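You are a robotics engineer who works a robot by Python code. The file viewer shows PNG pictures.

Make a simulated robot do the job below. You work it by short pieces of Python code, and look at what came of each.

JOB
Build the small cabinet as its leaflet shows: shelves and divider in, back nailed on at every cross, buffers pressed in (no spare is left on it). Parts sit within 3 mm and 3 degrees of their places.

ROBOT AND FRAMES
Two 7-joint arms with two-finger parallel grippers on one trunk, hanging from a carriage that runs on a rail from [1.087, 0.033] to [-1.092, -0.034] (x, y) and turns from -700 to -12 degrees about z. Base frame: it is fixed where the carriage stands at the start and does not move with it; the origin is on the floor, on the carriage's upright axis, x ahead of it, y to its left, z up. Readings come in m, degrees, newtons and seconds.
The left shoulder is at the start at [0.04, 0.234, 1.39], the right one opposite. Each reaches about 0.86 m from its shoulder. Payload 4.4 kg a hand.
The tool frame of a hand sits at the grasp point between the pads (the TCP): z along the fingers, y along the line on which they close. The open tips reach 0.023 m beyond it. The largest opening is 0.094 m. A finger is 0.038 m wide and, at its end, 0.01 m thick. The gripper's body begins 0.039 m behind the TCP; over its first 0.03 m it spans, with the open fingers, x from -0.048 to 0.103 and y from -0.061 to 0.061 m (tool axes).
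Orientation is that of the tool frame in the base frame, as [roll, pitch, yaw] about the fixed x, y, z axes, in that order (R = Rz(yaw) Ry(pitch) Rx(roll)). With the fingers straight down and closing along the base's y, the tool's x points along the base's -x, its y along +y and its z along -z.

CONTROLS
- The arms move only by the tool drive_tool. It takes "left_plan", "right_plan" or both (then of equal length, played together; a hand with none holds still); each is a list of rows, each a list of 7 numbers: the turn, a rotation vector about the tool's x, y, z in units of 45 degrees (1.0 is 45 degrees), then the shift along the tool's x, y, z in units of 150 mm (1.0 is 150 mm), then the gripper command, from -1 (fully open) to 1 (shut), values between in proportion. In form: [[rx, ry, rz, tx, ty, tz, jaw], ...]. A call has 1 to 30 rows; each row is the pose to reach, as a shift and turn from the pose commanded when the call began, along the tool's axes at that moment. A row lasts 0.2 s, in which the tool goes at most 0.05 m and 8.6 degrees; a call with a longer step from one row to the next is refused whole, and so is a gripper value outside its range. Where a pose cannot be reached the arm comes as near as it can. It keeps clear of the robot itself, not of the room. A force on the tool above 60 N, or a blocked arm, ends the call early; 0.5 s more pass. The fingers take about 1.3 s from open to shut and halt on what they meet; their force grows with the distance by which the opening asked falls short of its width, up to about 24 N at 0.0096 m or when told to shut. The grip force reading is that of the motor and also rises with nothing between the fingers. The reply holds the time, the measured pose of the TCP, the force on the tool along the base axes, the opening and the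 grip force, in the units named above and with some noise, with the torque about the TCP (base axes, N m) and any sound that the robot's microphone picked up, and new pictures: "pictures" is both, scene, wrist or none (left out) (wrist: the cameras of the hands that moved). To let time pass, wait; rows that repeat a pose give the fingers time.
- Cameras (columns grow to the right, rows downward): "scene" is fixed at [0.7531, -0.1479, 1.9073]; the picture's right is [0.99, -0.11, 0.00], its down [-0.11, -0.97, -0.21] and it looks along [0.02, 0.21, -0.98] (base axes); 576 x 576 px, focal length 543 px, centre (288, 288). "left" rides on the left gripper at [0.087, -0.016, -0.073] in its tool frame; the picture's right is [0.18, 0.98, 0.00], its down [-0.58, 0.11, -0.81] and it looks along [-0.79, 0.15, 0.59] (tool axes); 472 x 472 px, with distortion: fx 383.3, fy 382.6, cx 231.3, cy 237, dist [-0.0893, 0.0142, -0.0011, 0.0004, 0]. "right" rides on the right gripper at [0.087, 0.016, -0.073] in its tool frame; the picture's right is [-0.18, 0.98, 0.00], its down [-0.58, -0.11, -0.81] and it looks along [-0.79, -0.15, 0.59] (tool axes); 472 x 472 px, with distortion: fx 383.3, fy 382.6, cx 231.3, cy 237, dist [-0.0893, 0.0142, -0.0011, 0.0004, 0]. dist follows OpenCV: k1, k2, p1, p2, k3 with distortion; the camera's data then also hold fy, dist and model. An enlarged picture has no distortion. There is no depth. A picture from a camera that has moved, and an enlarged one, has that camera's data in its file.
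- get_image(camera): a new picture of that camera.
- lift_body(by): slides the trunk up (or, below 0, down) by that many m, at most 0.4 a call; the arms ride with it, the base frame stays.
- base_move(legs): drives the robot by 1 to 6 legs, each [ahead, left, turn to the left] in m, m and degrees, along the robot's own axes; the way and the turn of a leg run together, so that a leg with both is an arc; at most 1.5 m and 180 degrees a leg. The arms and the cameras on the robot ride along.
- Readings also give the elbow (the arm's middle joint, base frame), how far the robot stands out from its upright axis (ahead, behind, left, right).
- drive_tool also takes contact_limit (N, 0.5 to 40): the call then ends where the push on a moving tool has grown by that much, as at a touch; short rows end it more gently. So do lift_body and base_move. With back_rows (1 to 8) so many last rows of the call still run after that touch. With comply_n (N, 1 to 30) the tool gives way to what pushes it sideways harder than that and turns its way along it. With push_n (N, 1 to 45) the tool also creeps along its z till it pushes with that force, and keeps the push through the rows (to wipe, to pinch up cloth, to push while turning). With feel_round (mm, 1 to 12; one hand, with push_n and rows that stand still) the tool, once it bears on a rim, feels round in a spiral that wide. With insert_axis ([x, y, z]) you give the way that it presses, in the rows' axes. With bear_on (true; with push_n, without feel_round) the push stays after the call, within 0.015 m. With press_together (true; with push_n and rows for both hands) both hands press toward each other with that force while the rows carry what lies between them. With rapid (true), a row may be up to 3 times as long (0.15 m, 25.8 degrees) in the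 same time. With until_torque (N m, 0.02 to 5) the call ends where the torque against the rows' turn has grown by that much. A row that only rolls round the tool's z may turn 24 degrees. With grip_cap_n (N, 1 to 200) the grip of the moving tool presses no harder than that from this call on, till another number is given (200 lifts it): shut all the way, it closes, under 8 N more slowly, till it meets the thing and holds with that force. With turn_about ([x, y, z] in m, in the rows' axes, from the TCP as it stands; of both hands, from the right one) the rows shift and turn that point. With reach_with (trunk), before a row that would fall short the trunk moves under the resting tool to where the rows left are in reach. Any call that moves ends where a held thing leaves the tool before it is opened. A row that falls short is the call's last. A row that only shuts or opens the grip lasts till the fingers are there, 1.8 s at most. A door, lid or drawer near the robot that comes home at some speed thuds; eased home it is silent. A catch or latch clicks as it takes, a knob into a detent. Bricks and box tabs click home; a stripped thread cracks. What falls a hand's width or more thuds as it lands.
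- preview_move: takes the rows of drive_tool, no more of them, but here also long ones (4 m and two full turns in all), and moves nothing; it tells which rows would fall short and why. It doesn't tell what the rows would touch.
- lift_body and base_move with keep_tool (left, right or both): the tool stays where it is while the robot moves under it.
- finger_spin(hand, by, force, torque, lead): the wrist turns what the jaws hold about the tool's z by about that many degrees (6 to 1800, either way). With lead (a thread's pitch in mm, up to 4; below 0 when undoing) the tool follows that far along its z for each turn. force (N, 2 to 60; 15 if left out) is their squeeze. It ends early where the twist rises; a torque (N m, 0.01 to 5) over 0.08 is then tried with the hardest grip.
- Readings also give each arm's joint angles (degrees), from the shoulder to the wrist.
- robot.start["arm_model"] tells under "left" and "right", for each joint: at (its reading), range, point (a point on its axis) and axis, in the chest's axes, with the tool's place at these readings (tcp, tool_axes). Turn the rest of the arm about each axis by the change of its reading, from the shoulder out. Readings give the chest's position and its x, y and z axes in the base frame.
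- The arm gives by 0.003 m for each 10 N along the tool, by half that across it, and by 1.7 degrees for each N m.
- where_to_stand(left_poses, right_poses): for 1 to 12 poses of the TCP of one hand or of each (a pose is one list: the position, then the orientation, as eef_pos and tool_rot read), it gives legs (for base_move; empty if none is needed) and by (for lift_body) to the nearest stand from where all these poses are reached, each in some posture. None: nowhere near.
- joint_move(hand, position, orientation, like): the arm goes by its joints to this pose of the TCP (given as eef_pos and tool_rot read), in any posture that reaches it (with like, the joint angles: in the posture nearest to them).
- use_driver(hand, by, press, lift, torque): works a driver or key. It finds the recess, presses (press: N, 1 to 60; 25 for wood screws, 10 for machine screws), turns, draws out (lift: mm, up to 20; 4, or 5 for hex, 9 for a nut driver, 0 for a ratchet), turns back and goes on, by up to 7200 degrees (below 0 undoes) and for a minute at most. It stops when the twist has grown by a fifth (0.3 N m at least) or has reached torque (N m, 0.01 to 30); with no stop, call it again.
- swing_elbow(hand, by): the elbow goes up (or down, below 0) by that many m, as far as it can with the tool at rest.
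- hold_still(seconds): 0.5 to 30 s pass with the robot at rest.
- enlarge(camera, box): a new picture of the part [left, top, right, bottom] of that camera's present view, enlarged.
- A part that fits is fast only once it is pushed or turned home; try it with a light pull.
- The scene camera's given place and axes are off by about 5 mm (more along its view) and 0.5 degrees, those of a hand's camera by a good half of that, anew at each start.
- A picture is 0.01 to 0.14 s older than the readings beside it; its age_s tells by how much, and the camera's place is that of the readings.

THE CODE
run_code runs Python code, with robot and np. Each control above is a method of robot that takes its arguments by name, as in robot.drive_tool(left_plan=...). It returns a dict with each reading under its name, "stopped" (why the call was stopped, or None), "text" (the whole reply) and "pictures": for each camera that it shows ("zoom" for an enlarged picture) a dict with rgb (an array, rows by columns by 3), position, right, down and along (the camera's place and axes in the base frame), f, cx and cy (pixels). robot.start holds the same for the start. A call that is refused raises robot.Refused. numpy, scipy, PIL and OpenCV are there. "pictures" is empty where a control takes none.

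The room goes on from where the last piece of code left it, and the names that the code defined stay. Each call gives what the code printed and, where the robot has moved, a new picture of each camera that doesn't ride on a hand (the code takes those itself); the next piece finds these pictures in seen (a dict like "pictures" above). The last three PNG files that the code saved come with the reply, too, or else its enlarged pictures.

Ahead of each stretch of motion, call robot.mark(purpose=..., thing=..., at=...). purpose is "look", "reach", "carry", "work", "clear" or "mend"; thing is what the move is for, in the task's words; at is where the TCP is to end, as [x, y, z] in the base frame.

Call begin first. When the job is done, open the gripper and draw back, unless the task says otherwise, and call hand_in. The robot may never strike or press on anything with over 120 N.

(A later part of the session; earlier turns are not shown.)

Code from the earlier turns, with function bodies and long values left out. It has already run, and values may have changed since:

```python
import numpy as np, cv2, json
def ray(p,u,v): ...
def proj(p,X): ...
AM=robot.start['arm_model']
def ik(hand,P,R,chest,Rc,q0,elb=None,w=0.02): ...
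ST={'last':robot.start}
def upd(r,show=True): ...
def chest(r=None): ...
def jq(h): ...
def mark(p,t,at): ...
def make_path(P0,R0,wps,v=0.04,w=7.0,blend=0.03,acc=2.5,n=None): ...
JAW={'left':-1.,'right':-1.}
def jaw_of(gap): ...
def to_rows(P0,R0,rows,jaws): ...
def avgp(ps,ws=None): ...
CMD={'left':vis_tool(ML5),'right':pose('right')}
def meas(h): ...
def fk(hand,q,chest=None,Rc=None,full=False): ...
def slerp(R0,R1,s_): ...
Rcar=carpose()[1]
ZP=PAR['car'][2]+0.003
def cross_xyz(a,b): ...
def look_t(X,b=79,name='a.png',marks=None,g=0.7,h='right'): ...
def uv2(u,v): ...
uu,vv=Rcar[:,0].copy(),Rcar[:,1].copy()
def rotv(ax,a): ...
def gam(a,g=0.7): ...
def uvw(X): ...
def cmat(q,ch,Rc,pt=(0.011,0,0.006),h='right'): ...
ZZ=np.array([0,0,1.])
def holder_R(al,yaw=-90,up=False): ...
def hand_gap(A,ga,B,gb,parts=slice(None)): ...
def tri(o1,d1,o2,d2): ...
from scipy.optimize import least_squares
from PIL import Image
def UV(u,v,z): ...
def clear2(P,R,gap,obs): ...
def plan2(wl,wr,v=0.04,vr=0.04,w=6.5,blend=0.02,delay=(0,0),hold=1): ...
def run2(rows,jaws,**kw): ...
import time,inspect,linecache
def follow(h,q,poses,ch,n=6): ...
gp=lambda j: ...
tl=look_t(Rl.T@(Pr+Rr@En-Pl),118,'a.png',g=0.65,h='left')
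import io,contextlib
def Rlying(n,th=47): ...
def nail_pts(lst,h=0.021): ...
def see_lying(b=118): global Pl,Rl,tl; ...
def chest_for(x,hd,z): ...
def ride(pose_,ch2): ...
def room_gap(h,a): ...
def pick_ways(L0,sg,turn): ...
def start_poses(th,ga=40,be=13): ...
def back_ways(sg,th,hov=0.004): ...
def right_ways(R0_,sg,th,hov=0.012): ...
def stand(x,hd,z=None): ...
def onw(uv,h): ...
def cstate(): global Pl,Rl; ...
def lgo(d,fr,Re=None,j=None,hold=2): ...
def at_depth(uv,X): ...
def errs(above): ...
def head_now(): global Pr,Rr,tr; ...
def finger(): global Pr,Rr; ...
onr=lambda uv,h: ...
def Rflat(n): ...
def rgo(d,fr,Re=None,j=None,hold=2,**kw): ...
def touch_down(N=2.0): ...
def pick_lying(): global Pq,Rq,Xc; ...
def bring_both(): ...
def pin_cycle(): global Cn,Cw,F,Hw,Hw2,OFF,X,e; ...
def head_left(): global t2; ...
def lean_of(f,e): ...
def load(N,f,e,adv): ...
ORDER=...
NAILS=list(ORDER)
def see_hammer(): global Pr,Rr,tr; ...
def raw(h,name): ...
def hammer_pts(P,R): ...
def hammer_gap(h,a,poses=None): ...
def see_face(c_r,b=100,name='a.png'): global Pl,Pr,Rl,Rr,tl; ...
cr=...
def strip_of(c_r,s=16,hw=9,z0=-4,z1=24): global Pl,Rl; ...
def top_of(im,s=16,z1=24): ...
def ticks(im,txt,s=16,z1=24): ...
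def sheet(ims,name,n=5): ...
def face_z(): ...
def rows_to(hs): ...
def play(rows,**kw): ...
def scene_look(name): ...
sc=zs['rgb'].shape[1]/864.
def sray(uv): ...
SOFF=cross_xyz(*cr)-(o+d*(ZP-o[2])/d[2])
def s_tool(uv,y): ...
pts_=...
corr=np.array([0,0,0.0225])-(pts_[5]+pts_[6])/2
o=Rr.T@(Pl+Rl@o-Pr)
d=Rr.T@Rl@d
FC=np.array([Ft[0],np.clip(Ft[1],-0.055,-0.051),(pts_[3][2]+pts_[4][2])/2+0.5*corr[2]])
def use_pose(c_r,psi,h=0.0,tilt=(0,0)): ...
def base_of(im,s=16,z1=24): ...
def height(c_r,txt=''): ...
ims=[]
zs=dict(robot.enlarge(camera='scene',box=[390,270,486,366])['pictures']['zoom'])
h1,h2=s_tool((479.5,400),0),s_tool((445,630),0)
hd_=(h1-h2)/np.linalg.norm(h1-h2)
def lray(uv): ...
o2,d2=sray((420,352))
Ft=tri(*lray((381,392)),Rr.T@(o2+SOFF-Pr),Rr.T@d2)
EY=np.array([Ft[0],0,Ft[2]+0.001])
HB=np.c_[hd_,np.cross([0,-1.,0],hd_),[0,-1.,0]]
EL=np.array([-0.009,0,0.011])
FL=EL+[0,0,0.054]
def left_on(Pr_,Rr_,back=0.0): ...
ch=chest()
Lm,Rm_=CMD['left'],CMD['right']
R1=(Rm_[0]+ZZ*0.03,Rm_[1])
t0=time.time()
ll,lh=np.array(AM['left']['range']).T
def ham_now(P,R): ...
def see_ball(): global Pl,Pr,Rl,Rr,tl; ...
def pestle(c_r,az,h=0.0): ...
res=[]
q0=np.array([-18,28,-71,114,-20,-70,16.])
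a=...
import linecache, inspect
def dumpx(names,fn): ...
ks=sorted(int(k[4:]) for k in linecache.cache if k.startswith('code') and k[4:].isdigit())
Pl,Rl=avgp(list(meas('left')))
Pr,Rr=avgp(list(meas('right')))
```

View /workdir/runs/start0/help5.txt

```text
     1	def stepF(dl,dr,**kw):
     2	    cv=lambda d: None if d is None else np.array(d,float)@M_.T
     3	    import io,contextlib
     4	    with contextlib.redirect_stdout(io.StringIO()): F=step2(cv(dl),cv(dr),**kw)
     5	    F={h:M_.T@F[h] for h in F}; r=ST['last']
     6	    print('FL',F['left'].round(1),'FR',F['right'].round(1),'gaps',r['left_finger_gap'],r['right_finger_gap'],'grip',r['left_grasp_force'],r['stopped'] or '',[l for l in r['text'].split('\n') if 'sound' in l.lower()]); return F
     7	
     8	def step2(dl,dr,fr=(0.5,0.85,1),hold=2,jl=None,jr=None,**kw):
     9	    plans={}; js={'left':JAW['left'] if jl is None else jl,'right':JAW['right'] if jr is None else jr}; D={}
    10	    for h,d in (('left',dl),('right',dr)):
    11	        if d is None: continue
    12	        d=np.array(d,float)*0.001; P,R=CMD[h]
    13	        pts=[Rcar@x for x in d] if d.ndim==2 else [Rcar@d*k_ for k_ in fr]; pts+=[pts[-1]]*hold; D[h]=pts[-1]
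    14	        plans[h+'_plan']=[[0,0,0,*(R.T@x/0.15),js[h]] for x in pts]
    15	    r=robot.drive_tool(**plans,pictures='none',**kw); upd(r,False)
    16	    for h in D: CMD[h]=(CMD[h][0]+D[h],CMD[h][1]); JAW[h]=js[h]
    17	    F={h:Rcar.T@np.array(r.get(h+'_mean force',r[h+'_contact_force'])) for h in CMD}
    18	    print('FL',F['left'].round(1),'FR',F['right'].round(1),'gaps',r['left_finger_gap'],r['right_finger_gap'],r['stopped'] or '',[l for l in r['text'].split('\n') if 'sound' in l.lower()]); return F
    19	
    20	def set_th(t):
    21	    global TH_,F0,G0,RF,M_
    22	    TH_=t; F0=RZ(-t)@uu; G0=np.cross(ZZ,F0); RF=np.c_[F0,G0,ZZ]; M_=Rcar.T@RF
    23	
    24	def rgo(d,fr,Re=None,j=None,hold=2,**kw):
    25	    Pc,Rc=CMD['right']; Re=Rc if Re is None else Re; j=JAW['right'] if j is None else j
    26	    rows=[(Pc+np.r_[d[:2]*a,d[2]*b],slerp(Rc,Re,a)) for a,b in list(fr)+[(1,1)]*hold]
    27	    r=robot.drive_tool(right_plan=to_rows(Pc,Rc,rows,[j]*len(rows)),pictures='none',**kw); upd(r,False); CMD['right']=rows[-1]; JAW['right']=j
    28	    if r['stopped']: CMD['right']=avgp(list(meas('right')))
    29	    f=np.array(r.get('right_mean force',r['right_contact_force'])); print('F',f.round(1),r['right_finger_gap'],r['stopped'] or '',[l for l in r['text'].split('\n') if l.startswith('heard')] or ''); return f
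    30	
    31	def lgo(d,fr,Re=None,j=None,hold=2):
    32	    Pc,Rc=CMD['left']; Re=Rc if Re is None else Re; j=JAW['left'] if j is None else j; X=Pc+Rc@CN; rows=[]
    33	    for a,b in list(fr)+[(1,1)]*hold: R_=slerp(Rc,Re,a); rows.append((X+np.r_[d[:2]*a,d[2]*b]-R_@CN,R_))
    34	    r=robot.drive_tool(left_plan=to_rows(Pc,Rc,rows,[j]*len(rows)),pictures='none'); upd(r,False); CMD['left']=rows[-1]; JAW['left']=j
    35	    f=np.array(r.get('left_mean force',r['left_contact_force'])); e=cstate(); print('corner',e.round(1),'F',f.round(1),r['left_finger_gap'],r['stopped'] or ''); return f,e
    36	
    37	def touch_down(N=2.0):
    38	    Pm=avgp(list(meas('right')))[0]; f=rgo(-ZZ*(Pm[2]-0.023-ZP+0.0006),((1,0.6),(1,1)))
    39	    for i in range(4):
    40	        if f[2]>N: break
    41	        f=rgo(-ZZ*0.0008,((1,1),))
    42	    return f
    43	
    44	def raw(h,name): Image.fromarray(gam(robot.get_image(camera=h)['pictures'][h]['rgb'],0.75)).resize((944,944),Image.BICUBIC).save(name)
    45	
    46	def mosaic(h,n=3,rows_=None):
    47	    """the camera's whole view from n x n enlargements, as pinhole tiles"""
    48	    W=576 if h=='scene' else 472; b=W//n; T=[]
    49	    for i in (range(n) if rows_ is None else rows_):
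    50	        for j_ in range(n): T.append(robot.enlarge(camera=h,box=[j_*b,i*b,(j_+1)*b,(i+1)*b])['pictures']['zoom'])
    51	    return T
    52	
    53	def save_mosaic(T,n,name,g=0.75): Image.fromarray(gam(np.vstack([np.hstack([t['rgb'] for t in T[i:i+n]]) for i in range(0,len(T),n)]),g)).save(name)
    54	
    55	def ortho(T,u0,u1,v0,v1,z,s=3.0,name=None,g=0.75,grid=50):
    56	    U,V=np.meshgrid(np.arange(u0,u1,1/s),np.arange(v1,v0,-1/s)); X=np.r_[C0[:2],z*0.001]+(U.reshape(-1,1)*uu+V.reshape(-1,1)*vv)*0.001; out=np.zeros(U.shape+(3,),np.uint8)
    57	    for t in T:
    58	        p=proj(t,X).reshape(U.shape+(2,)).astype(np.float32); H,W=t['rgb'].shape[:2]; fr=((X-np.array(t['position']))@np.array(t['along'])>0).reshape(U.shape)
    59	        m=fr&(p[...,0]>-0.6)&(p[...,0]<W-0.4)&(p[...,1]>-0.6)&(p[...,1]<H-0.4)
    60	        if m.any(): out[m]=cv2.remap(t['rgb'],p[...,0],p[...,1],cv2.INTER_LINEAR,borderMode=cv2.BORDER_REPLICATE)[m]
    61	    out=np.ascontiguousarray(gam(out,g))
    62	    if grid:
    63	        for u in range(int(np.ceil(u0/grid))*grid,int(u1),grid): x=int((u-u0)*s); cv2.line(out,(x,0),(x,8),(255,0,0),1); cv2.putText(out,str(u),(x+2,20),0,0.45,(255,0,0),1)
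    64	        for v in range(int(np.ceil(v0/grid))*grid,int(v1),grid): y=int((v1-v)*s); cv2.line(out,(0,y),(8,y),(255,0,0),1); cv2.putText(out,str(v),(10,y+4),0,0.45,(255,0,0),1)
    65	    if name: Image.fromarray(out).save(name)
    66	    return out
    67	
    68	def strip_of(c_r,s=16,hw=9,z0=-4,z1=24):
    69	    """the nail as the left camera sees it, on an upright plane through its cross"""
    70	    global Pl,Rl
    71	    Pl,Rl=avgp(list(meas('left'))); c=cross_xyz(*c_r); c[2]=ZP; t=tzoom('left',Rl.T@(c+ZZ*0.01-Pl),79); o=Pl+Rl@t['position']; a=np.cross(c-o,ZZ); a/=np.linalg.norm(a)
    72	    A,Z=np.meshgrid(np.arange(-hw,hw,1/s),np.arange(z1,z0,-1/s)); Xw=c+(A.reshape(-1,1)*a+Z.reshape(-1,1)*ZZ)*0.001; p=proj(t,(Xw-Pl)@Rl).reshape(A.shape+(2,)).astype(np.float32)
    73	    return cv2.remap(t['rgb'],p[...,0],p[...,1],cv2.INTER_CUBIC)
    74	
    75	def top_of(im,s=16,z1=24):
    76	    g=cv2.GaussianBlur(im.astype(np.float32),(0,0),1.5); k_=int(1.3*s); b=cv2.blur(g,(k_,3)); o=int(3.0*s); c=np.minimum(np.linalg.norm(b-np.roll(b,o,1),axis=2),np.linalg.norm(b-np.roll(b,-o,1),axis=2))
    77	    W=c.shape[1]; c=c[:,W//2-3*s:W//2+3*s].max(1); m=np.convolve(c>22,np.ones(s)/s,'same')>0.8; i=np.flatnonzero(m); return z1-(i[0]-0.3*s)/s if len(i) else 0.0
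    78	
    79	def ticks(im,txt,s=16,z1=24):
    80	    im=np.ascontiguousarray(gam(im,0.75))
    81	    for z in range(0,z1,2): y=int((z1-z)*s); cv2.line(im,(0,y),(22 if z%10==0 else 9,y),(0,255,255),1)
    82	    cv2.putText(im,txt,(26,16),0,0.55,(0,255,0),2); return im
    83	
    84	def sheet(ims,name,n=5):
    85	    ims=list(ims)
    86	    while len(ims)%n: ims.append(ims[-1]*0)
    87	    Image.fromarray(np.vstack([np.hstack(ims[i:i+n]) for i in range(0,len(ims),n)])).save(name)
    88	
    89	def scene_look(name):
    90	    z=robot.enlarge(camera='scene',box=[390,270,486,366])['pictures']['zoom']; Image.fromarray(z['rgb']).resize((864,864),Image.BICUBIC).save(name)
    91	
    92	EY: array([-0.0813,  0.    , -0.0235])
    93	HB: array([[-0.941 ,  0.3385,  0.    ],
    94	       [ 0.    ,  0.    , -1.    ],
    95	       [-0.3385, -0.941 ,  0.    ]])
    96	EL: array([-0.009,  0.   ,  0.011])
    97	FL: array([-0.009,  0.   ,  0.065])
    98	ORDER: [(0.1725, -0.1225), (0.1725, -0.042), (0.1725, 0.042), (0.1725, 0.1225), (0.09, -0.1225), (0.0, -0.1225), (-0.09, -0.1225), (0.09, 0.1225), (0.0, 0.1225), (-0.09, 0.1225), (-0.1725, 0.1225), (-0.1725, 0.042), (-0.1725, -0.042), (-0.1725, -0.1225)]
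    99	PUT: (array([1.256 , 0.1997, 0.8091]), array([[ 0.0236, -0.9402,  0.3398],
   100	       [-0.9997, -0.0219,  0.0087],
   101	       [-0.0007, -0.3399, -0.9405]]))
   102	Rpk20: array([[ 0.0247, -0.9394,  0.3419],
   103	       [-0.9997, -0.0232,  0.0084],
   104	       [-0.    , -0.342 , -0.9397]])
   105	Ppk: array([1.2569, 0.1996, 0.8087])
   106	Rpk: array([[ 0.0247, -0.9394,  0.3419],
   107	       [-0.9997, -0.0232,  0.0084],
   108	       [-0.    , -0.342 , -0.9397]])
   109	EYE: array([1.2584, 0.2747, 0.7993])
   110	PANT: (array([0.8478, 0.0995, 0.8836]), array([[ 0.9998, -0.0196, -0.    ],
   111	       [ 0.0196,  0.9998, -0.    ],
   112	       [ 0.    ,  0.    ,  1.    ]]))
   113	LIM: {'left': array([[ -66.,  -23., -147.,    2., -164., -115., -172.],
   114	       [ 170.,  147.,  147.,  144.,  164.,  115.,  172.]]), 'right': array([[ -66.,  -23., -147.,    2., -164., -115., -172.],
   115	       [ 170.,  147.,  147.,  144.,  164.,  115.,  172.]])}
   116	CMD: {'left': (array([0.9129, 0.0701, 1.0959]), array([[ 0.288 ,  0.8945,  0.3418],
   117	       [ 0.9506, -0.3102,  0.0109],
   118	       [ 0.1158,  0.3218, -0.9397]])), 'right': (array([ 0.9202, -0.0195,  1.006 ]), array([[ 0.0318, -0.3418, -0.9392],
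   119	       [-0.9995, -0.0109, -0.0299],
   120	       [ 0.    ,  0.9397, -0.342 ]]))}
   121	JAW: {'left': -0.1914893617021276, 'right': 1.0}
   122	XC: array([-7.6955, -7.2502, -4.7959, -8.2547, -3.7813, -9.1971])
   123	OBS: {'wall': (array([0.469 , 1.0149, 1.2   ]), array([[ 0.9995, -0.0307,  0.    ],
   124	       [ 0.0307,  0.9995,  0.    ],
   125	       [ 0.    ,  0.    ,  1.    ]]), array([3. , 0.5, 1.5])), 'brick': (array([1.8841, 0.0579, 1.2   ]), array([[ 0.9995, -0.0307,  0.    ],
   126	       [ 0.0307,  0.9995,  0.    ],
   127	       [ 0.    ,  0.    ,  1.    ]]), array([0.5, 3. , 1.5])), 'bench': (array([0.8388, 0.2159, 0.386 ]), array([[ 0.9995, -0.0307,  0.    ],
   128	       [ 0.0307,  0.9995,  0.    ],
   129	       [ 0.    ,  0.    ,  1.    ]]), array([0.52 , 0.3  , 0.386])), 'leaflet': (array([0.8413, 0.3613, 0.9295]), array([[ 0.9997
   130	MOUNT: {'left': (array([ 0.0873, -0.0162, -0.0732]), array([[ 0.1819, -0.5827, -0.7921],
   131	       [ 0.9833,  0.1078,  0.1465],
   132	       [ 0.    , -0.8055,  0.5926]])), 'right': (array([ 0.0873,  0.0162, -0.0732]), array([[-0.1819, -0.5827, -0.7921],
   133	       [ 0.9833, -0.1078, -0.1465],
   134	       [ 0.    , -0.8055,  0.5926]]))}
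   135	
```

View /workdir/runs/start0/hist5.txt

```text
     1	#### 927
     2	print(time.gmtime()[3:6]); NAILS=list(ORDER)
     3	for h in CMD: CMD[h]=avgp(list(meas(h)))
     4	zs=robot.enlarge(camera='scene',box=[440,155,560,325])['pictures']['zoom']; Image.fromarray(zs['rgb']).resize((zs['rgb'].shape[1]*2,zs['rgb'].shape[0]*2),Image.BICUBIC).save('s0.png')
     5	Lm,Rm_=CMD['left'],CMD['right']; mark('clear','nail',Rm_[0]+ZZ*0.08+F0*0.1)
     6	rows,jaws=plan2([(Lm[0]-F0*0.02+ZZ*0.045,Lm[1],jaw_of(0.05))],[(Rm_[0]+ZZ*0.03+F0*0.01,Rm_[1],1.0),(Rm_[0]+ZZ*0.08+F0*0.1,Rm_[1],jaw_of(0.045))],v=0.015,vr=0.04,hold=0); run2(rows,jaws)
     7	mark('reach','hammer',Ppk); stand(0.7085,62); ch=chest(); Lm,Rm_=CMD['left'],CMD['right']
     8	Rw=holder_R(38,-90+0); Pw=UV(-70,-15,885+48)-Rw@np.array([0.019,0,0.023]); Ph=Ppk-Rpk[:,2]*0.05
     9	wl=[((Lm[0]+Pw)/2+ZZ*0.02,slerp(Lm[1],Rw,0.6),-1.0),(Pw,Rw)]
    10	wr=[(np.r_[(Rm_[0]*0.3+Ph*0.7)[:2]-[0.03,0.03],1.0],slerp(Rm_[1],Rpk,0.75)),(Ppk-Rpk[:,2]*0.12,Rpk),(Ph,Rpk)]
    11	rows,jaws=plan2(wl,wr,v=0.02,vr=0.045,w=8,hold=2,delay=(4,0))
    12	fl=follow('left',jq('left'),[Lm]+[x[:2] for x in wl],ch); fr_=follow('right',jq('right'),[Rm_]+[x[:2] for x in wr],ch)
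    13	hg=min(hand_gap(a[:2],0.094,b[:2],0.045) for a,b in zip(rows['left'],rows['right'])); g=min(clear2(x[0],x[1],0.094,{'n':nail_pts(NAILS)})['n'][0] for h in rows for x in rows[h])
    14	pv=robot.preview_move(**{h+'_plan':to_rows(*CMD[h],rows[h][1::2],jaws[h][1::2]) for h in rows})['text']; print(hg,g,fl['Q'][:,1].min(),room_gap('left',fl),room_gap('right',fr_),pv[:200])
    15	def see_hammer():
    16	    global Pr,Rr,tr
    17	    Pr,Rr=avgp(list(meas('right'))); hu=Rpk20@FD; hv=-Rpk20[:,0]; mk=[Rr.T@(x-Pr) for x in (EYE,EYE+hu*0.056,EYE-hu*0.05,EYE-hv*0.075,EYE-hv*0.12)]
    18	    tr=look_t(Rr.T@(EYE-hv*0.055-Pr),330,'a.png',g=0.7,marks=mk); print((proj(tr,mk)*2+.5).round(0).tolist(),'err',(err()*1000).round(1))
    19	    save_mosaic(mosaic('right',3,(0,1)),3,'b.png')
    20	if hg>0.015 and g>12 and pv.startswith('every') and fl['Q'][:,1].min()>-8 and room_gap('right',fr_)>0.015:
    21	    run2(rows,jaws); see_hammer(); save_mosaic(mosaic('left',3,(0,1)),3,'c.png'); print(jq('left'),jq('right'))
    22	#### 928
    23	print(time.gmtime()[3:6]); mark('reach','hammer',Ppk); Pr,Rr=avgp(list(meas('right'))); Pc,Rc=CMD['right']; d=Ppk+Rpk[:,1]*-0.0004-Pr-Rc@err()*-0.4; Re=Rpk@Rr.T@Rc; j=jaw_of(0.038)
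    24	rows=[(Pc+d*t,slerp(Rc,Re,min(1,t*2))) for t in (0.15,0.45,0.75,0.93,1,1,1)]
    25	r=robot.drive_tool(right_plan=to_rows(Pc,Rc,rows,[j]*7),pictures='none'); upd(r,False); CMD['right']=rows[-1]; JAW['right']=j; print(r['right_mean force'],r['stopped'])
    26	Pr,Rr=avgp(list(meas('right'))); print('off the grasp',(Rr.T@(Pr-Ppk)*1000).round(1))
    27	def raw(h,name): Image.fromarray(gam(robot.get_image(camera=h)['pictures'][h]['rgb'],0.75)).resize((944,944),Image.BICUBIC).save(name)
    28	def hammer_pts(P,R): return np.array([P+R@np.array([x,0,0.01]) for x in np.linspace(-0.075,0.22,16)]+[P+R@(np.array([-0.075,0,0.01])+FD*s) for s in (-0.05,-0.025,0.025,0.045)])
    29	def hammer_gap(h,a,poses=None):
    30	    best=9
    31	    for i,((qq,pts,e_,ea),x) in enumerate(zip(a['o'],a['tg'])):
    32	        X_,r_,nm=arm_spheres(pts,x[0],x[1],h); k_=[n for n,s_ in enumerate(nm) if h=='left' or s_ in('upper','elbow','fore')]
    33	        for y in ([x] if poses is None else poses): best=min(best,float((np.linalg.norm(X_[k_][:,None]-hammer_pts(*y[:2])[None],axis=2)-r_[k_][:,None]).min()-0.016))
    34	    return best
    35	def see_face(c_r,b=100,name='a.png'):
    36	    global Pl,Rl,Pr,Rr,tl
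    37	    Pl,Rl=avgp(list(meas('left'))); Pr,Rr=avgp(list(meas('right'))); c=cross_xyz(*c_r); Fw=Pr+Rr@FC; mk=[Rl.T@(x-Pl) for x in (c,c+ZZ*0.01,Fw,Fw-Rr@FD*0.056)]
    38	    tl=tzoom('left',Rl.T@(c*0.4+Fw*0.6+ZZ*0.01-Pl),b); tl['rgb0']=tl['rgb']; tl['rgb']=gam(tl['rgb'],0.7); im=show_t(tl,mk,None); Image.fromarray(im[::-1,::-1]).save(name)
    39	    print('face - cross',(Rcar.T@(Fw-c)*1000).round(1),'marks',(943-proj(tl,mk)*2-.5).round(0).tolist())
    40	if np.linalg.norm(r['right_mean force'])<3:
    41	    raw('right','r0.png'); r=shut(); raw('right','r1.png'); Pr,Rr=avgp(list(meas('right'))); PUT=(Pr.copy(),Rr.copy()); print('shut at',(Rr.T@(Pr-Ppk)*1000).round(1),r['right_wrist_torque'])
    42	    cr=ORDER[0]; Pu,Ru=use_pose(cr,180,0.045); mark('carry','hammer',Pu); f=rgo(ZZ*0.02,((0,0.15),(0,0.45),(1,0.85),(1,1)),hold=3); raw('right','r2.png'); r=ST['last']; Pr,Rr=avgp(list(meas('right')))
    43	    M=Rr.T@np.array(r['right_wrist_torque']); print('weight',f.round(2),'torque in tool',M.round(3),'centre along x',round(float(M[1]/-(Rr.T@f)[2]*1000),1))
    44	    if f[2]<-2 and r['right_finger_gap']>0.015:
    45	        ch=chest(); P0,R0=CMD['right']; wr=[(P0+ZZ*0.08-uu*0.01,R0),(np.r_[(P0*0.45+Pu*0.55)[:2],1.02],slerp(R0,Ru,0.45)),(Pu+ZZ*0.04,Ru),(Pu,Ru)]
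    46	        Rw=holder_R(48,-90-4); Pw=UV(-70,-20,885+60)-Rw@np.array([0.019,0,0.023]); wl=[(Pw,Rw)]
    47	        fr_=follow('right',jq('right'),[CMD['right']]+wr,ch); fl=follow('left',jq('left'),[CMD['left']]+wl,ch); print(fr_['err'],fr_['q'].round(0),room_gap('right',fr_),hammer_gap('right',fr_),hammer_gap('left',fl,fr_['tg']))
    48	        rows,jaws=plan2(wl,wr,v=0.01,vr=0.03,w=6,hold=2); lw=[uvw(x[0]+x[1]@FC).round(0).tolist() for x in rows['right']]; print(lw[::2])
    49	        if fr_['err']<0.002 and room_gap('right',fr_)>0.015 and hammer_gap('right',fr_)>0.02:
    50	            r=run2(rows,jaws); Pr,Rr=avgp(list(meas('right'))); print('F',r['right_mean force'],'M tool',(Rr.T@np.array(r['right_wrist_torque'])).round(3),'err',(err()*1000).round(1),jq('right')); raw('right','r3.png'); see_face(cr,200)
    51	    Image.fromarray(np.vstack([np.hstack([np.array(Image.open('r%d.png'%i).resize((700,700))) for i in p_]) for p_ in ((0,1),(2,3 if os.path.exists('r3.png') else 2))])).save('b.png')
    52	    z=robot.enlarge(camera='scene',box=[370,270,500,400])['pictures']['zoom']; Image.fromarray(z['rgb']).save('c.png')
    53	#### 929
    54	print(time.gmtime()[3:6]); FC=np.array([-0.075,-0.0503,0.0254])
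    55	def strip_of(c_r,s=16,hw=9,z0=-4,z1=24):
    56	    """the nail as the left camera sees it, on an upright plane through its cross"""
    57	    global Pl,Rl
    58	    Pl,Rl=avgp(list(meas('left'))); c=cross_xyz(*c_r); c[2]=ZP; t=tzoom('left',Rl.T@(c+ZZ*0.01-Pl),79); o=Pl+Rl@t['position']; a=np.cross(c-o,ZZ); a/=np.linalg.norm(a)
    59	    A,Z=np.meshgrid(np.arange(-hw,hw,1/s),np.arange(z1,z0,-1/s)); Xw=c+(A.reshape(-1,1)*a+Z.reshape(-1,1)*ZZ)*0.001; p=proj(t,(Xw-Pl)@Rl).reshape(A.shape+(2,)).astype(np.float32)
    60	    return cv2.remap(t['rgb'],p[...,0],p[...,1],cv2.INTER_CUBIC)
    61	def top_of(im,s=16,z1=24):
    62	    g=cv2.GaussianBlur(im.astype(np.float32),(0,0),1.5); k_=int(1.3*s); b=cv2.blur(g,(k_,3)); o=int(3.0*s); c=np.minimum(np.linalg.norm(b-np.roll(b,o,1),axis=2),np.linalg.norm(b-np.roll(b,-o,1),axis=2))
    63	    W=c.shape[1]; c=c[:,W//2-3*s:W//2+3*s].max(1); m=np.convolve(c>22,np.ones(s)/s,'same')>0.8; i=np.flatnonzero(m); return z1-(i[0]-0.3*s)/s if len(i) else 0.0
    64	def ticks(im,txt,s=16,z1=24):
    65	    im=np.ascontiguousarray(gam(im,0.75))
    66	    for z in range(0,z1,2): y=int((z1-z)*s); cv2.line(im,(0,y),(22 if z%10==0 else 9,y),(0,255,255),1)
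    67	    cv2.putText(im,txt,(26,16),0,0.55,(0,255,0),2); return im
    68	def sheet(ims,name,n=5):
    69	    ims=list(ims)
    70	    while len(ims)%n: ims.append(ims[-1]*0)
    71	    Image.fromarray(np.vstack([np.hstack(ims[i:i+n]) for i in range(0,len(ims),n)])).save(name)
    72	def face_z():
    73	    Pm,Rm=avgp(list(meas('right'))); return Rcar.T@(Pm+Rm@FC-cross_xyz(*cr))*1000
    74	AIM=np.zeros(3); PSI=180
    75	def rows_to(hs):
    76	    P,R=use_pose(cr,PSI); return [(P+AIM+ZZ*h*0.001,R) for h in hs]
    77	def play(rows,**kw):
    78	    r=robot.drive_tool(right_plan=to_rows(*CMD['right'],rows,[1.0]*len(rows)),pictures='none',**kw); t=r['time_s']-ST['last']['time_s']; upd(r,False); CMD['right']=rows[-1][:2]
    79	    if r['stopped']: CMD['right']=avgp(list(meas('right')))
    80	    M=CMD['right'][1].T@np.array(r['right_wrist_torque']); print(len(rows),'rows',round(t,2),'s gap',r['right_finger_gap'],'M',M.round(2),r['stopped'] or '',[l for l in r['text'].split('\n') if l.startswith('heard')] or ''); return r
    81	def scene_look(name):
    82	    z=robot.enlarge(camera='scene',box=[390,270,486,366])['pictures']['zoom']; Image.fromarray(z['rgb']).resize((864,864),Image.BICUBIC).save(name)
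    83	im=strip_of(cr); h=top_of(im); ims=[ticks(im,'%.1f'%h)]; print('top',h); h=18.7 if abs(h-18.7)>2 else h
    84	mark('work','nail',use_pose(cr,PSI)[0]); r=play(rows_to([70,100,115,115])); print(face_z().round(1)); last=115
    85	for X_,S in ((4,100),(7,100),(10,100),(10,135),(13,135),(13,135),(16,135)):
    86	    b=max(h-X_,-9); top=b+S; r=play(rows_to(([top] if abs(top-last)>3 else [])+[b,b,b+S*0.55,top,top]),rapid=True); last=top
    87	    im=strip_of(cr); h2=top_of(im); ims.append(ticks(im,'%d/%d: %.1f'%(X_,S,h2))); print('   over',X_,'stroke',S,'top',round(h2,1),face_z().round(1))
    88	    if r['stopped'] or abs(r['right_finger_gap']-0.0238)>0.0015 or h2<2.5: break
    89	    h=float(np.clip(h2,h-5,h))
    90	sheet(ims,'b.png',4)
    91	if not r['stopped']: play(rows_to([(last+45)/2+10,(last+45)/2-20,50,45,45]))
    92	see_face(cr,200); scene_look('c.png')
    93	#### 930
    94	print(time.gmtime()[3:6]); Pr,Rr=avgp(list(meas('right')))
    95	zs=dict(robot.enlarge(camera='scene',box=[390,270,486,366])['pictures']['zoom']); sc=zs['rgb'].shape[1]/864.
    96	def sray(uv): return ray(zs,uv[0]*sc,uv[1]*sc)
    97	o,d=sray((269,429)); SOFF=cross_xyz(*cr)-(o+d*(ZP-o[2])/d[2]); SOFF[2]=0; print('scene offset',(SOFF*1000).round(1))
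    98	def s_tool(uv,y):
    99	    o,d=sray(uv); o=Rr.T@(o+SOFF-Pr); d=Rr.T@d; return o+d*(y-o[1])/d[1]
   100	pts_=[s_tool((447,390),0),s_tool((455.5,610),0),s_tool((466,850),0),s_tool((432,310),0.039),s_tool((455,352),-0.05),s_tool((371,637),0.0215),s_tool((410,838),0.0215)]; print((np.array(pts_)*1000).round(1))
   101	corr=np.array([0,0,0.0225])-(pts_[5]+pts_[6])/2; corr[1]=0; print('finger check',(corr*1000).round(1))
   102	o,d=ray(tl,*uv2(943-417,943-374)); o=Rr.T@(Pl+Rl@o-Pr); d=Rr.T@Rl@d; o2,d2=sray((455,352)); Ft=tri(o,d,Rr.T@(o2+SOFF-Pr),Rr.T@d2); print('face by two cameras',(Ft*1000).round(1))
   103	FC=np.array([Ft[0],np.clip(Ft[1],-0.055,-0.051),(pts_[3][2]+pts_[4][2])/2+0.5*corr[2]]); FD=np.array([0,-1.,0]); print('FC',(FC*1000).round(1))
   104	def use_pose(c_r,psi,h=0.0,tilt=(0,0)):
   105	    z=-uu; y=ZZ; R=rotv(ZZ,psi-180)@np.c_[np.cross(y,z),y,z]@rotv([1,0,0],tilt[0])@rotv([0,0,1],tilt[1]); return cross_xyz(*c_r)+ZZ*h-R@FC,R
   106	def base_of(im,s=16,z1=24):
   107	    a=im.astype(int); m=(a.max(2)<75)&(a[...,0]<a[...,2]*1.25+6); m[:int((z1-3.5)*s)]=False; yy,xx=np.nonzero(m)
   108	    return (z1-yy.mean()/s,(xx.mean()-im.shape[1]/2)/s) if len(yy)>60 else (0.0,0.0)
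   109	def height(c_r,txt=''):
   110	    im=strip_of(c_r); t=top_of(im); b,_=base_of(im); h=t-np.clip(b,-1.5,1.5); ims.append(ticks(im,'%s %.1f'%(txt,h))); return h
   111	ch=chest(); a=follow('right',jq('right'),[CMD['right'],use_pose(cr,180,0.05),use_pose(cr,180,0.12),use_pose(cr,180,-0.08)],ch); print(a['err'],a['mg'],a['q'].round(0),room_gap('right',a)); ims=[]
   112	if a['err']<0.002:
   113	    mark('work','nail',use_pose(cr,180)[0]); r=play(make_path(*CMD['right'],[use_pose(cr,180,0.03)],0.03,6,0.01)+[use_pose(cr,180,0.03)]*2); see_face(cr,160,'a0.png'); scene_look('c0.png'); h=height(cr); h0=h; S=148
   114	    D=24; last=30
   115	    for i in range(14):
   116	        b=h-D; top=b+S; pre=[(last+top)/2,top,top] if i==0 else [top]
   117	        r=play(rows_to(pre+[b,top,top]),rapid=True); last=top; h2=height(cr,str(D)); adv=h-h2; print('   deeper',D,'height',round(h2,1),face_z().round(1))
   118	        if r['stopped'] or abs(r['right_finger_gap']-0.023)>0.0012 or h2<3: break
   119	        h=float(np.clip(h2,h-5,h)); D+=0 if adv>1.0 else 3 if adv>0.45 else 6
   120	        if D>66: break
   121	    sheet(ims,'b.png',5)
   122	    if not r['stopped']: play(rows_to([last*0.6+12,last*0.25+22,32,30,30]))
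   123	see_face(cr,160); scene_look('c.png')
   124	#### 931
   125	print(time.gmtime()[3:6]); Pr,Rr=avgp(list(meas('right'))); zs=dict(robot.enlarge(camera='scene',box=[390,270,486,366])['pictures']['zoom'])
   126	h1,h2=s_tool((479.5,400),0),s_tool((445,630),0); hd_=(h1-h2)/np.linalg.norm(h1-h2)
   127	def lray(uv): o,d=ray(tl,*uv2(943-uv[0],943-uv[1])); return Rr.T@(Pl+Rl@o-Pr),Rr.T@Rl@d
   128	o2,d2=sray((420,352)); Ft=tri(*lray((381,392)),Rr.T@(o2+SOFF-Pr),Rr.T@d2); print('handle',(h1*1000).round(1),(h2*1000).round(1),hd_.round(3),'face',(Ft*1000).round(1))
   129	EY=np.array([Ft[0],0,Ft[2]+0.001]); HB=np.c_[hd_,np.cross([0,-1.,0],hd_),[0,-1.,0]]   # hammer frame in the right tool: x toward the head, z toward the face
   130	EL=np.array([-0.009,0,0.011]); FL=EL+[0,0,0.054]
   131	def left_on(Pr_,Rr_,back=0.0): R=Rr_@HB; return Pr_+Rr_@EY-R@EL-R[:,2]*back,R
   132	ch=chest(); Lm,Rm_=CMD['left'],CMD['right']; R1=(Rm_[0]+ZZ*0.03,Rm_[1]); res=[]; t0=time.time(); ll,lh=np.array(AM['left']['range']).T
   133	for u0 in (-90,-30,30,90):
   134	  for v0 in (-40,30):
   135	    for psi in (165,180,200):
   136	      for tl_ in (0,-20):
   137	        Rr_=use_pose(cr,psi,0,(-tl_,0))[1]; Rr_=Rr_ if (Rr_@HB)[0,2]>=-0.01 else use_pose(cr,psi,0,(tl_,0))[1]
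   138	        Pr_=UV(u0,v0,885+(45 if tl_==0 else 75)+54)-Rr_@EY; b=follow('right',jq('right'),[Rm_,R1,(Pr_,Rr_),(Pr_-Rr_[:,2]*0.06,Rr_)],ch)
   139	        if b['err']>0.002 or b['mg']<8 or room_gap('right',b)<0.02: continue
   140	        Lh=left_on(Pr_,Rr_,0.075); a=follow('left',jq('left'),[Lm,(Lm[0]*0.5+Lh[0]*0.5-uu*0.05+ZZ*0.05,slerp(Lm[1],Lh[1],0.5)),Lh,left_on(Pr_,Rr_,-0.01)],ch)
   141	        if a['err']>0.002 or a['Q'][:,1].min()<-5 or room_gap('left',a)<0.02: continue
   142	        res.append((min(a['mg'],b['mg'],15)-0.01*(a['tr']+b['tr'])-0.05*abs(tl_),u0,v0,psi,tl_,round(a['mg']),round(b['mg']),a['q'].round(0),b['q'].round(0),Pr_,Rr_))
   143	res.sort(key=lambda r:-r[0]); print(len(res),round(time.time()-t0))
   144	for r_ in res[:4]: print(r_[1:9])
   145	def ham_now(P,R): Rh=R@HB; E=P+R@EY; return np.array([E-Rh[:,0]*x for x in np.linspace(0,0.29,16)]+[E+Rh[:,2]*s for s in (-0.039,-0.02,0.025,0.042)])
   146	def see_ball():
   147	    global Pl,Rl,Pr,Rr,tl
   148	    Pl,Rl=avgp(list(meas('left'))); Pr,Rr=avgp(list(meas('right'))); E=Pr+Rr@EY; Rh=Rr@HB; mk=[Rl.T@(x-Pl) for x in (E-Rh[:,2]*0.039,E,E+Rh[:,2]*0.054,E-Rh[:,0]*0.06)]
   149	    tl=look_t(mk[1],236,'a.png',g=0.7,marks=mk,h='left'); print('ball, eye, face, handle marks',(proj(tl,mk)*2+.5).round(0).tolist(),(np.array(mk[:2])*1000).round(1).tolist()); raw('right','b.png')
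   150	for r_ in res[:5]:
   151	    Pr2,Rr2=r_[-2:]; Lh=left_on(Pr2,Rr2,0.075)
   152	    wl=[(Lm[0]*0.6+Lh[0]*0.4-uu*0.06+ZZ*0.05,slerp(Lm[1],Lh[1],0.4),jaw_of(0.056)),(Lh[0]-uu*0.02+ZZ*0.01,slerp(Lm[1],Lh[1],0.95)),Lh]; wr=[R1,(Pr2,Rr2)]
   153	    with contextlib.redirect_stdout(io.StringIO()): rows,jaws=plan2(wl,wr,v=0.03,vr=0.022,w=7,hold=2,delay=(0,5))
   154	    hg=min(hand_gap(a[:2],gp(ja),b[:2],0.024) for a,b,ja in zip(rows['left'],rows['right'],jaws['left']))
   155	    hm=min(clear2(a[0],a[1],gp(ja),{'h':ham_now(*b[:2])})['h'][0]-12 for a,b,ja in zip(rows['left'],rows['right'],jaws['left']))
   156	    g=min(clear2(x[0],x[1],0.06,{'n':nail_pts(NAILS)})['n'][0] for h in rows for x in rows[h]); g2=hand_gap(left_on(Pr2,Rr2),0.056,(Pr2,Rr2),0.024)
   157	    pv=robot.preview_move(**{h+'_plan':to_rows(*CMD[h],rows[h][1::2],jaws[h][1::2]) for h in rows})['text']; print(r_[1:5],round(hg,3),hm,g,round(g2,4),pv[:100])
   158	    if hg>0.012 and hm>12 and g>12 and pv.startswith('every'): mark('mend','hammer',Lh[0]); run2(rows,jaws); see_ball(); break
   159	def pestle(c_r,az,h=0.0): R=holder_R(0,-90+az); return cross_xyz(*c_r)+ZZ*h-R@FL,R
   160	res=[]; q0=np.array([-18,28,-71,114,-20,-70,16.])
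   161	for x in (0.56,0.64,0.7081,0.78,0.86):
   162	  for hd in (20,35,48,62.7):
   163	    c2=chest_for(x,hd,1.49); out=[]; qs=ik('left',*pestle((0,0),0,0.04),*c2,q0)[0]
   164	    for c_r in ORDER:
   165	        a=follow('left',qs,[pestle((0,0),0,0.04),pestle(c_r,0,0.04),pestle(c_r,0,-0.035)],c2); Q=a['Q'][-3:]
   166	        ok=a['err']<0.002 and np.minimum(Q-ll,lh-Q).min()>6 and Q[:,1].min()>-2 and room_gap('left',a)>0.02
   167	        out.append(round(float(cmat(a['q'],*c2,pt=tuple(FL),h='left')[2,2]),2) if ok else 0)
   168	    res.append((sum(o>0 for o in out),x,hd,out))
   169	for r_ in sorted(res,key=lambda r:-r[0])[:9]+[r for r in res if r[1:3]==(0.7081,62.7)]: print(r_)
   170	
```

```python
print(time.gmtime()[3:6]); HB0=HB.copy(); ps=robot.get_image(camera='scene')['pictures']['scene']
Pl,Rl=avgp(list(meas('left'))); Pr,Rr=avgp(list(meas('right')))
def ham(x): return Pr+Rr@np.array([x[0],x[4],x[1]])*0.001, Rr@HB0@rotv([0,0,1],x[2])@rotv([1,0,0],x[3])
def linedist(o,d,E,a): n=np.cross(d,a); return (E-o)@n/np.linalg.norm(n)*1000
def lr(u,v): o,d=ray(tl,*uv2(u,v)); return Pl+Rl@o,Rl@d
def hres(x):
    E,Rh=ham(x); px=lambda X: proj(tl,[Rl.T@(X-Pl)])[0]*2+.5
    r=list((px(E-Rh[:,2]*0.039)-[352,515])*[0.1,0.03])+list((px(E+Rh[:,0]*0.013)-[375,220])*[0.1,0.03])
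    r+=[(px(E+Rh[:,2]*0.054)[0]-388)*0.1,(px(E+Rh[:,2]*0.054+Rh[:,0]*0.014)[1]-26)*0.05]
    r+=[linedist(*lr(*p),E,Rh[:,0]) for p in ((357,705),(353.5,790))]
    for p in ((721,872),(735,712)): o,d=ray(ps,*uv2(*p)); r.append(linedist(o+SOFF,d,E,Rh[:,0])/3)
    return np.array(r+[x[3]/5,x[4]/0.5])
s=least_squares(hres,[-81.3,-23.5,0,0,0]); x=s.x; print('fit',x.round(1),s.fun.round(1))
good=np.abs(s.fun).max()<2.5 and abs(x[2])<14 and abs(x[3])<8
EY=np.array([x[0],x[4],x[1]])*0.001; HB=HB0@rotv([0,0,1],x[2])@rotv([1,0,0],x[3]); print('eye in left now',(Rl.T@(Pr+Rr@EY-Pl)*1000).round(1))
for ex in (-0.002,-0.005,-0.009):
    EL=np.array([ex,0,0.011]); g2=min(hand_gap(left_on(Pr,Rr,b_),0.056,(Pr,Rr),0.04) for b_ in (0.04,0.02,0,-0.006)); print(ex,round(g2,4))
    if g2>0.008: break
FL=EL+[0,0,0.054]; ch=chest(); a=follow('left',jq('left'),[CMD['left'],left_on(Pr,Rr,0.058),left_on(Pr,Rr,-0.006)],ch); print(a['err'],a['q'].round(0))
def heard(r): return [l for l in r['text'].split('\n') if l.startswith('heard')]
def drive(h,rows,jaws=None,**kw):
    jaws=[JAW[h]]*len(rows) if jaws is None else jaws
    r=robot.drive_tool(**{h+'_plan':to_rows(*CMD[h],rows,jaws)},pictures='none',**kw); upd(r,False); CMD[h]=tuple(rows[-1][:2]); JAW[h]=jaws[-1]
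    if r['stopped']: CMD[h]=avgp(list(meas(h)))
    return r
def mf(h,r=None): r=r or ST['last']; return np.array(r.get(h+'_mean force',r[h+'_contact_force']))
if good and g2>0.004 and a['err']<0.002 and a['Q'][:,1].min()>-8:
    mark('reach','hammer',left_on(Pr,Rr)[0]); rows=make_path(*CMD['left'],[left_on(Pr,Rr,0.058),left_on(Pr,Rr,0.006)],0.016,5,0.008); r=drive('left',rows+[rows[-1]]*2); print('F',mf('left'),mf('right'),r['stopped'])
    see_ball(); Image.open('a.png').save('a0.png'); e=Rl.T@(Pr+Rr@EY-Pl)-EL; print('eye off',(e*1000).round(1))
    if not r['stopped'] and np.linalg.norm(mf('left'))<2.5:
        P,R=CMD['left']; d=np.array([e[0],e[1],0])*0.6
        r=drive('left',[(P+R@(d*min(1,(i+1)/2)+[0,0,0.0015*(i+1)]),R) for i in range(7)],contact_limit=1.5); print('touch',r['stopped'],r['left_contact_force'],r['right_contact_force'])
    Pl,Rl=avgp(list(meas('left'))); Pr,Rr=avgp(list(meas('right'))); EG=Rl.T@(Pr+Rr@EY-Pl); print('eye in left',(EG*1000).round(1))
    r=drive('left',[CMD['left']]*2,[1.0]*2,grip_cap_n=200); print('shut',r['left_finger_gap'],r['left_grasp_force'],mf('left'),mf('right'),r['right_finger_gap'])
    look_t(EL+[0,0,0.02],236,'a.png',marks=[EL-[0,0,0.039],EL,FL,FL+[0.014,0,0]],h='left')
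    if 0.017<r['left_finger_gap']<0.029:
        mark('clear','hammer',CMD['right'][0]); r=drive('right',[CMD['right']]*4,[jaw_of(0.036)]*4); Pl,Rl=avgp(list(meas('left')))
        print('right eased',r['right_finger_gap'],'FL',mf('left'),'FR',mf('right'),'ML tool',(Rl.T@np.array(r['left_wrist_torque'])).round(3),r['left_finger_gap'],heard(r))
        tl=look_t(EL+[0,0,0.02],236,'b.png',marks=[EL-[0,0,0.039],EL,FL,FL+[0.014,0,0]],h='left'); raw('right','c.png')
# stands for pressing
LOOP=[(-0.1725,-0.1225),(-0.09,-0.1225),(0.0,-0.1225),(0.09,-0.1225),(0.1725,-0.1225),(0.1725,-0.042),(0.1725,0.042),(0.1725,0.1225),(0.09,0.1225),(0.0,0.1225),(-0.09,0.1225),(-0.1725,0.1225),(-0.1725,0.042),(-0.1725,-0.042)]
res=[]; t0=time.time(); ll,lh=np.array(AM['left']['range']).T
def tour(c2,az,q,P0,order):
    out=[]
    for c_r in order:
        a=follow('left',q,[P0,pestle(c_r,az,0.04)],c2); b=follow('left',a['q'],[pestle(c_r,az,0.04),pestle(c_r,az,-0.035)],c2); q=a['q']; P0=pestle(c_r,az,0.04); Q=np.vstack([a['Q'][-1:],b['Q']])
        p,Rq,pts,axs=fk('left',b['Q'][1],*c2,True); tq=np.abs(np.cross(axs,p-pts)[:,2])*80; C=cmat(b['Q'][1],*c2,pt=tuple(FL),h='left')
        out.append((max(a['err'],b['err']),np.minimum(Q-ll,lh-Q).min(),Q[:,1].min(),room_gap('left',b),tq.max(),C[2,2],np.hypot(*C[:2,2])))
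    return np.array(out)
for x in (0.40,0.48,0.56,0.64):
  for hd in (-30,-15,0,15,30):
    for z in (1.44,1.52):
        c2=chest_for(x,hd,z); az=max(-180,-108.5+hd-62.6); o=tour(c2,az,jq('left'),ride(CMD['left'],c2),LOOP); ok=(o[:,0]<0.002)&(o[:,1]>6)&(o[:,2]>-2)&(o[:,3]>0.02)
        res.append((int(ok.sum()),x,hd,z,round(az),''.join('x' if k else '.' for k in ok),'mg',round(o[:,1].min()),'j2',round(o[:,2].min()),'room',round(o[:,3].min(),3),'tq',round(o[:,4].max()),'Cz',round(o[:,5].max(),2),'Cl',round(o[:,6].max(),2)))
print(round(time.time()-t0))
for r_ in sorted(res,key=lambda r:(-r[0],r[13]))[:16]: print(*r_)
```

```text
(17, 39, 58)
fit [-85.1 -11.5  -5.1   0.4  -0. ] [-0.   0.8 -0.1  0.2  0.1 -0.6  0.1  0.2 -0.  -0.3  0.1 -0.1]
eye in left now [ -9.9 -14.3  84.3]
-0.002 0.0077
-0.005 0.0105
5.271144996564361e-10 [  25.   -1. -101.  103.   11.  -85.  -60.]
F [0.21 0.31 0.5 ] [-0.54  0.18 -4.68] None
ball, eye, face, handle marks [[473.0, 856.0], [475.0, 482.0], [476.0, 137.0], [382.0, 830.0]] [[-4.8, 0.4, -21.5], [-4.9, 0.4, 17.5]]
eye off [0.1 0.4 6.5]
touch stopped in row 5 (left hand): the force on the tool changed by as much as was asked; the commanded pose now lies on the row's line, as far along as the tool got [-0.7, 0.6, 1.0] [0.3, -0.4, -5.3]
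eye in left [-4.8 -0.8 12.4]
shut 0.0246 24.0 [-0.28  0.2   0.55] [ 0.52 -0.02 -4.86] 0.0239
right eased 0.0358 FL [-0.13 -0.11 -0.02] FR [ 0.24 -0.25 -1.92] ML tool [0.019 0.085 0.052] 0.0246 []
6
11 0.4 -30 1.52 -180 xxxxxxxxx...xx mg 21 j2 22 room -0.012 tq 41 Cz 0.46 Cl 0.24
10 0.48 -30 1.52 -180 xxxxxxxx....xx mg 17 j2 26 room -0.01 tq 36 Cz 0.44 Cl 0.23
9 0.64 -30 1.52 -180 xxxxxxx.....xx mg 17 j2 14 room -0.005 tq 26 Cz 0.39 Cl 0.18
9 0.56 -30 1.52 -180 xxxxxxx.....xx mg 17 j2 21 room -0.007 tq 30 Cz 0.41 Cl 0.21
9 0.48 -15 1.52 -180 xxxxxxxx.....x mg 19 j2 9 room -0.053 tq 40 Cz 0.45 Cl 0.23
9 0.4 -30 1.44 -180 xxxxxxxx.....x mg 6 j2 33 room -0.035 tq 41 Cz 0.48 Cl 0.24
9 0.4 -15 1.44 -180 xxxxxxxx.....x mg 11 j2 8 room -0.075 tq 46 Cz 0.49 Cl 0.23
9 0.4 0 1.52 -171 xxx.....xxxxxx mg 6 j2 -17 room 0.089 tq 46 Cz 0.5 Cl 0.29
8 0.64 -15 1.52 -180 xxxxxxx......x mg 17 j2 11 room -0.048 tq 27 Cz 0.4 Cl 0.19
8 0.64 0 1.52 -171 xxxxxxx......x mg 17 j2 5 room -0.074 tq 28 Cz 0.41 Cl 0.19
8 0.56 -30 1.44 -180 xxxxxxx......x mg 2 j2 22 room -0.034 tq 30 Cz 0.42 Cl 0.19
8 0.56 -15 1.52 -180 xxxxxxx......x mg 17 j2 15 room -0.051 tq 34 Cz 0.43 Cl 0.21
8 0.48 -30 1.44 -180 xxxxxxx......x mg 2 j2 29 room -0.035 tq 36 Cz 0.45 Cl 0.22
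8 0.4 -15 1.52 -180 xxxx..xxx....x mg 9 j2 1 room -0.049 tq 45 Cz 0.46 Cl 0.24
7 0.56 0 1.44 -171 xxxxxxx....... mg 4 j2 5 room -0.098 tq 34 Cz 0.45 Cl 0.2
7 0.56 0 1.52 -171 xxxx.xx......x mg 18 j2 -2 room -0.075 tq 34 Cz 0.43 Cl 0.21
at 1653 s; pictures: scene, a.png, b.png, c.png
```

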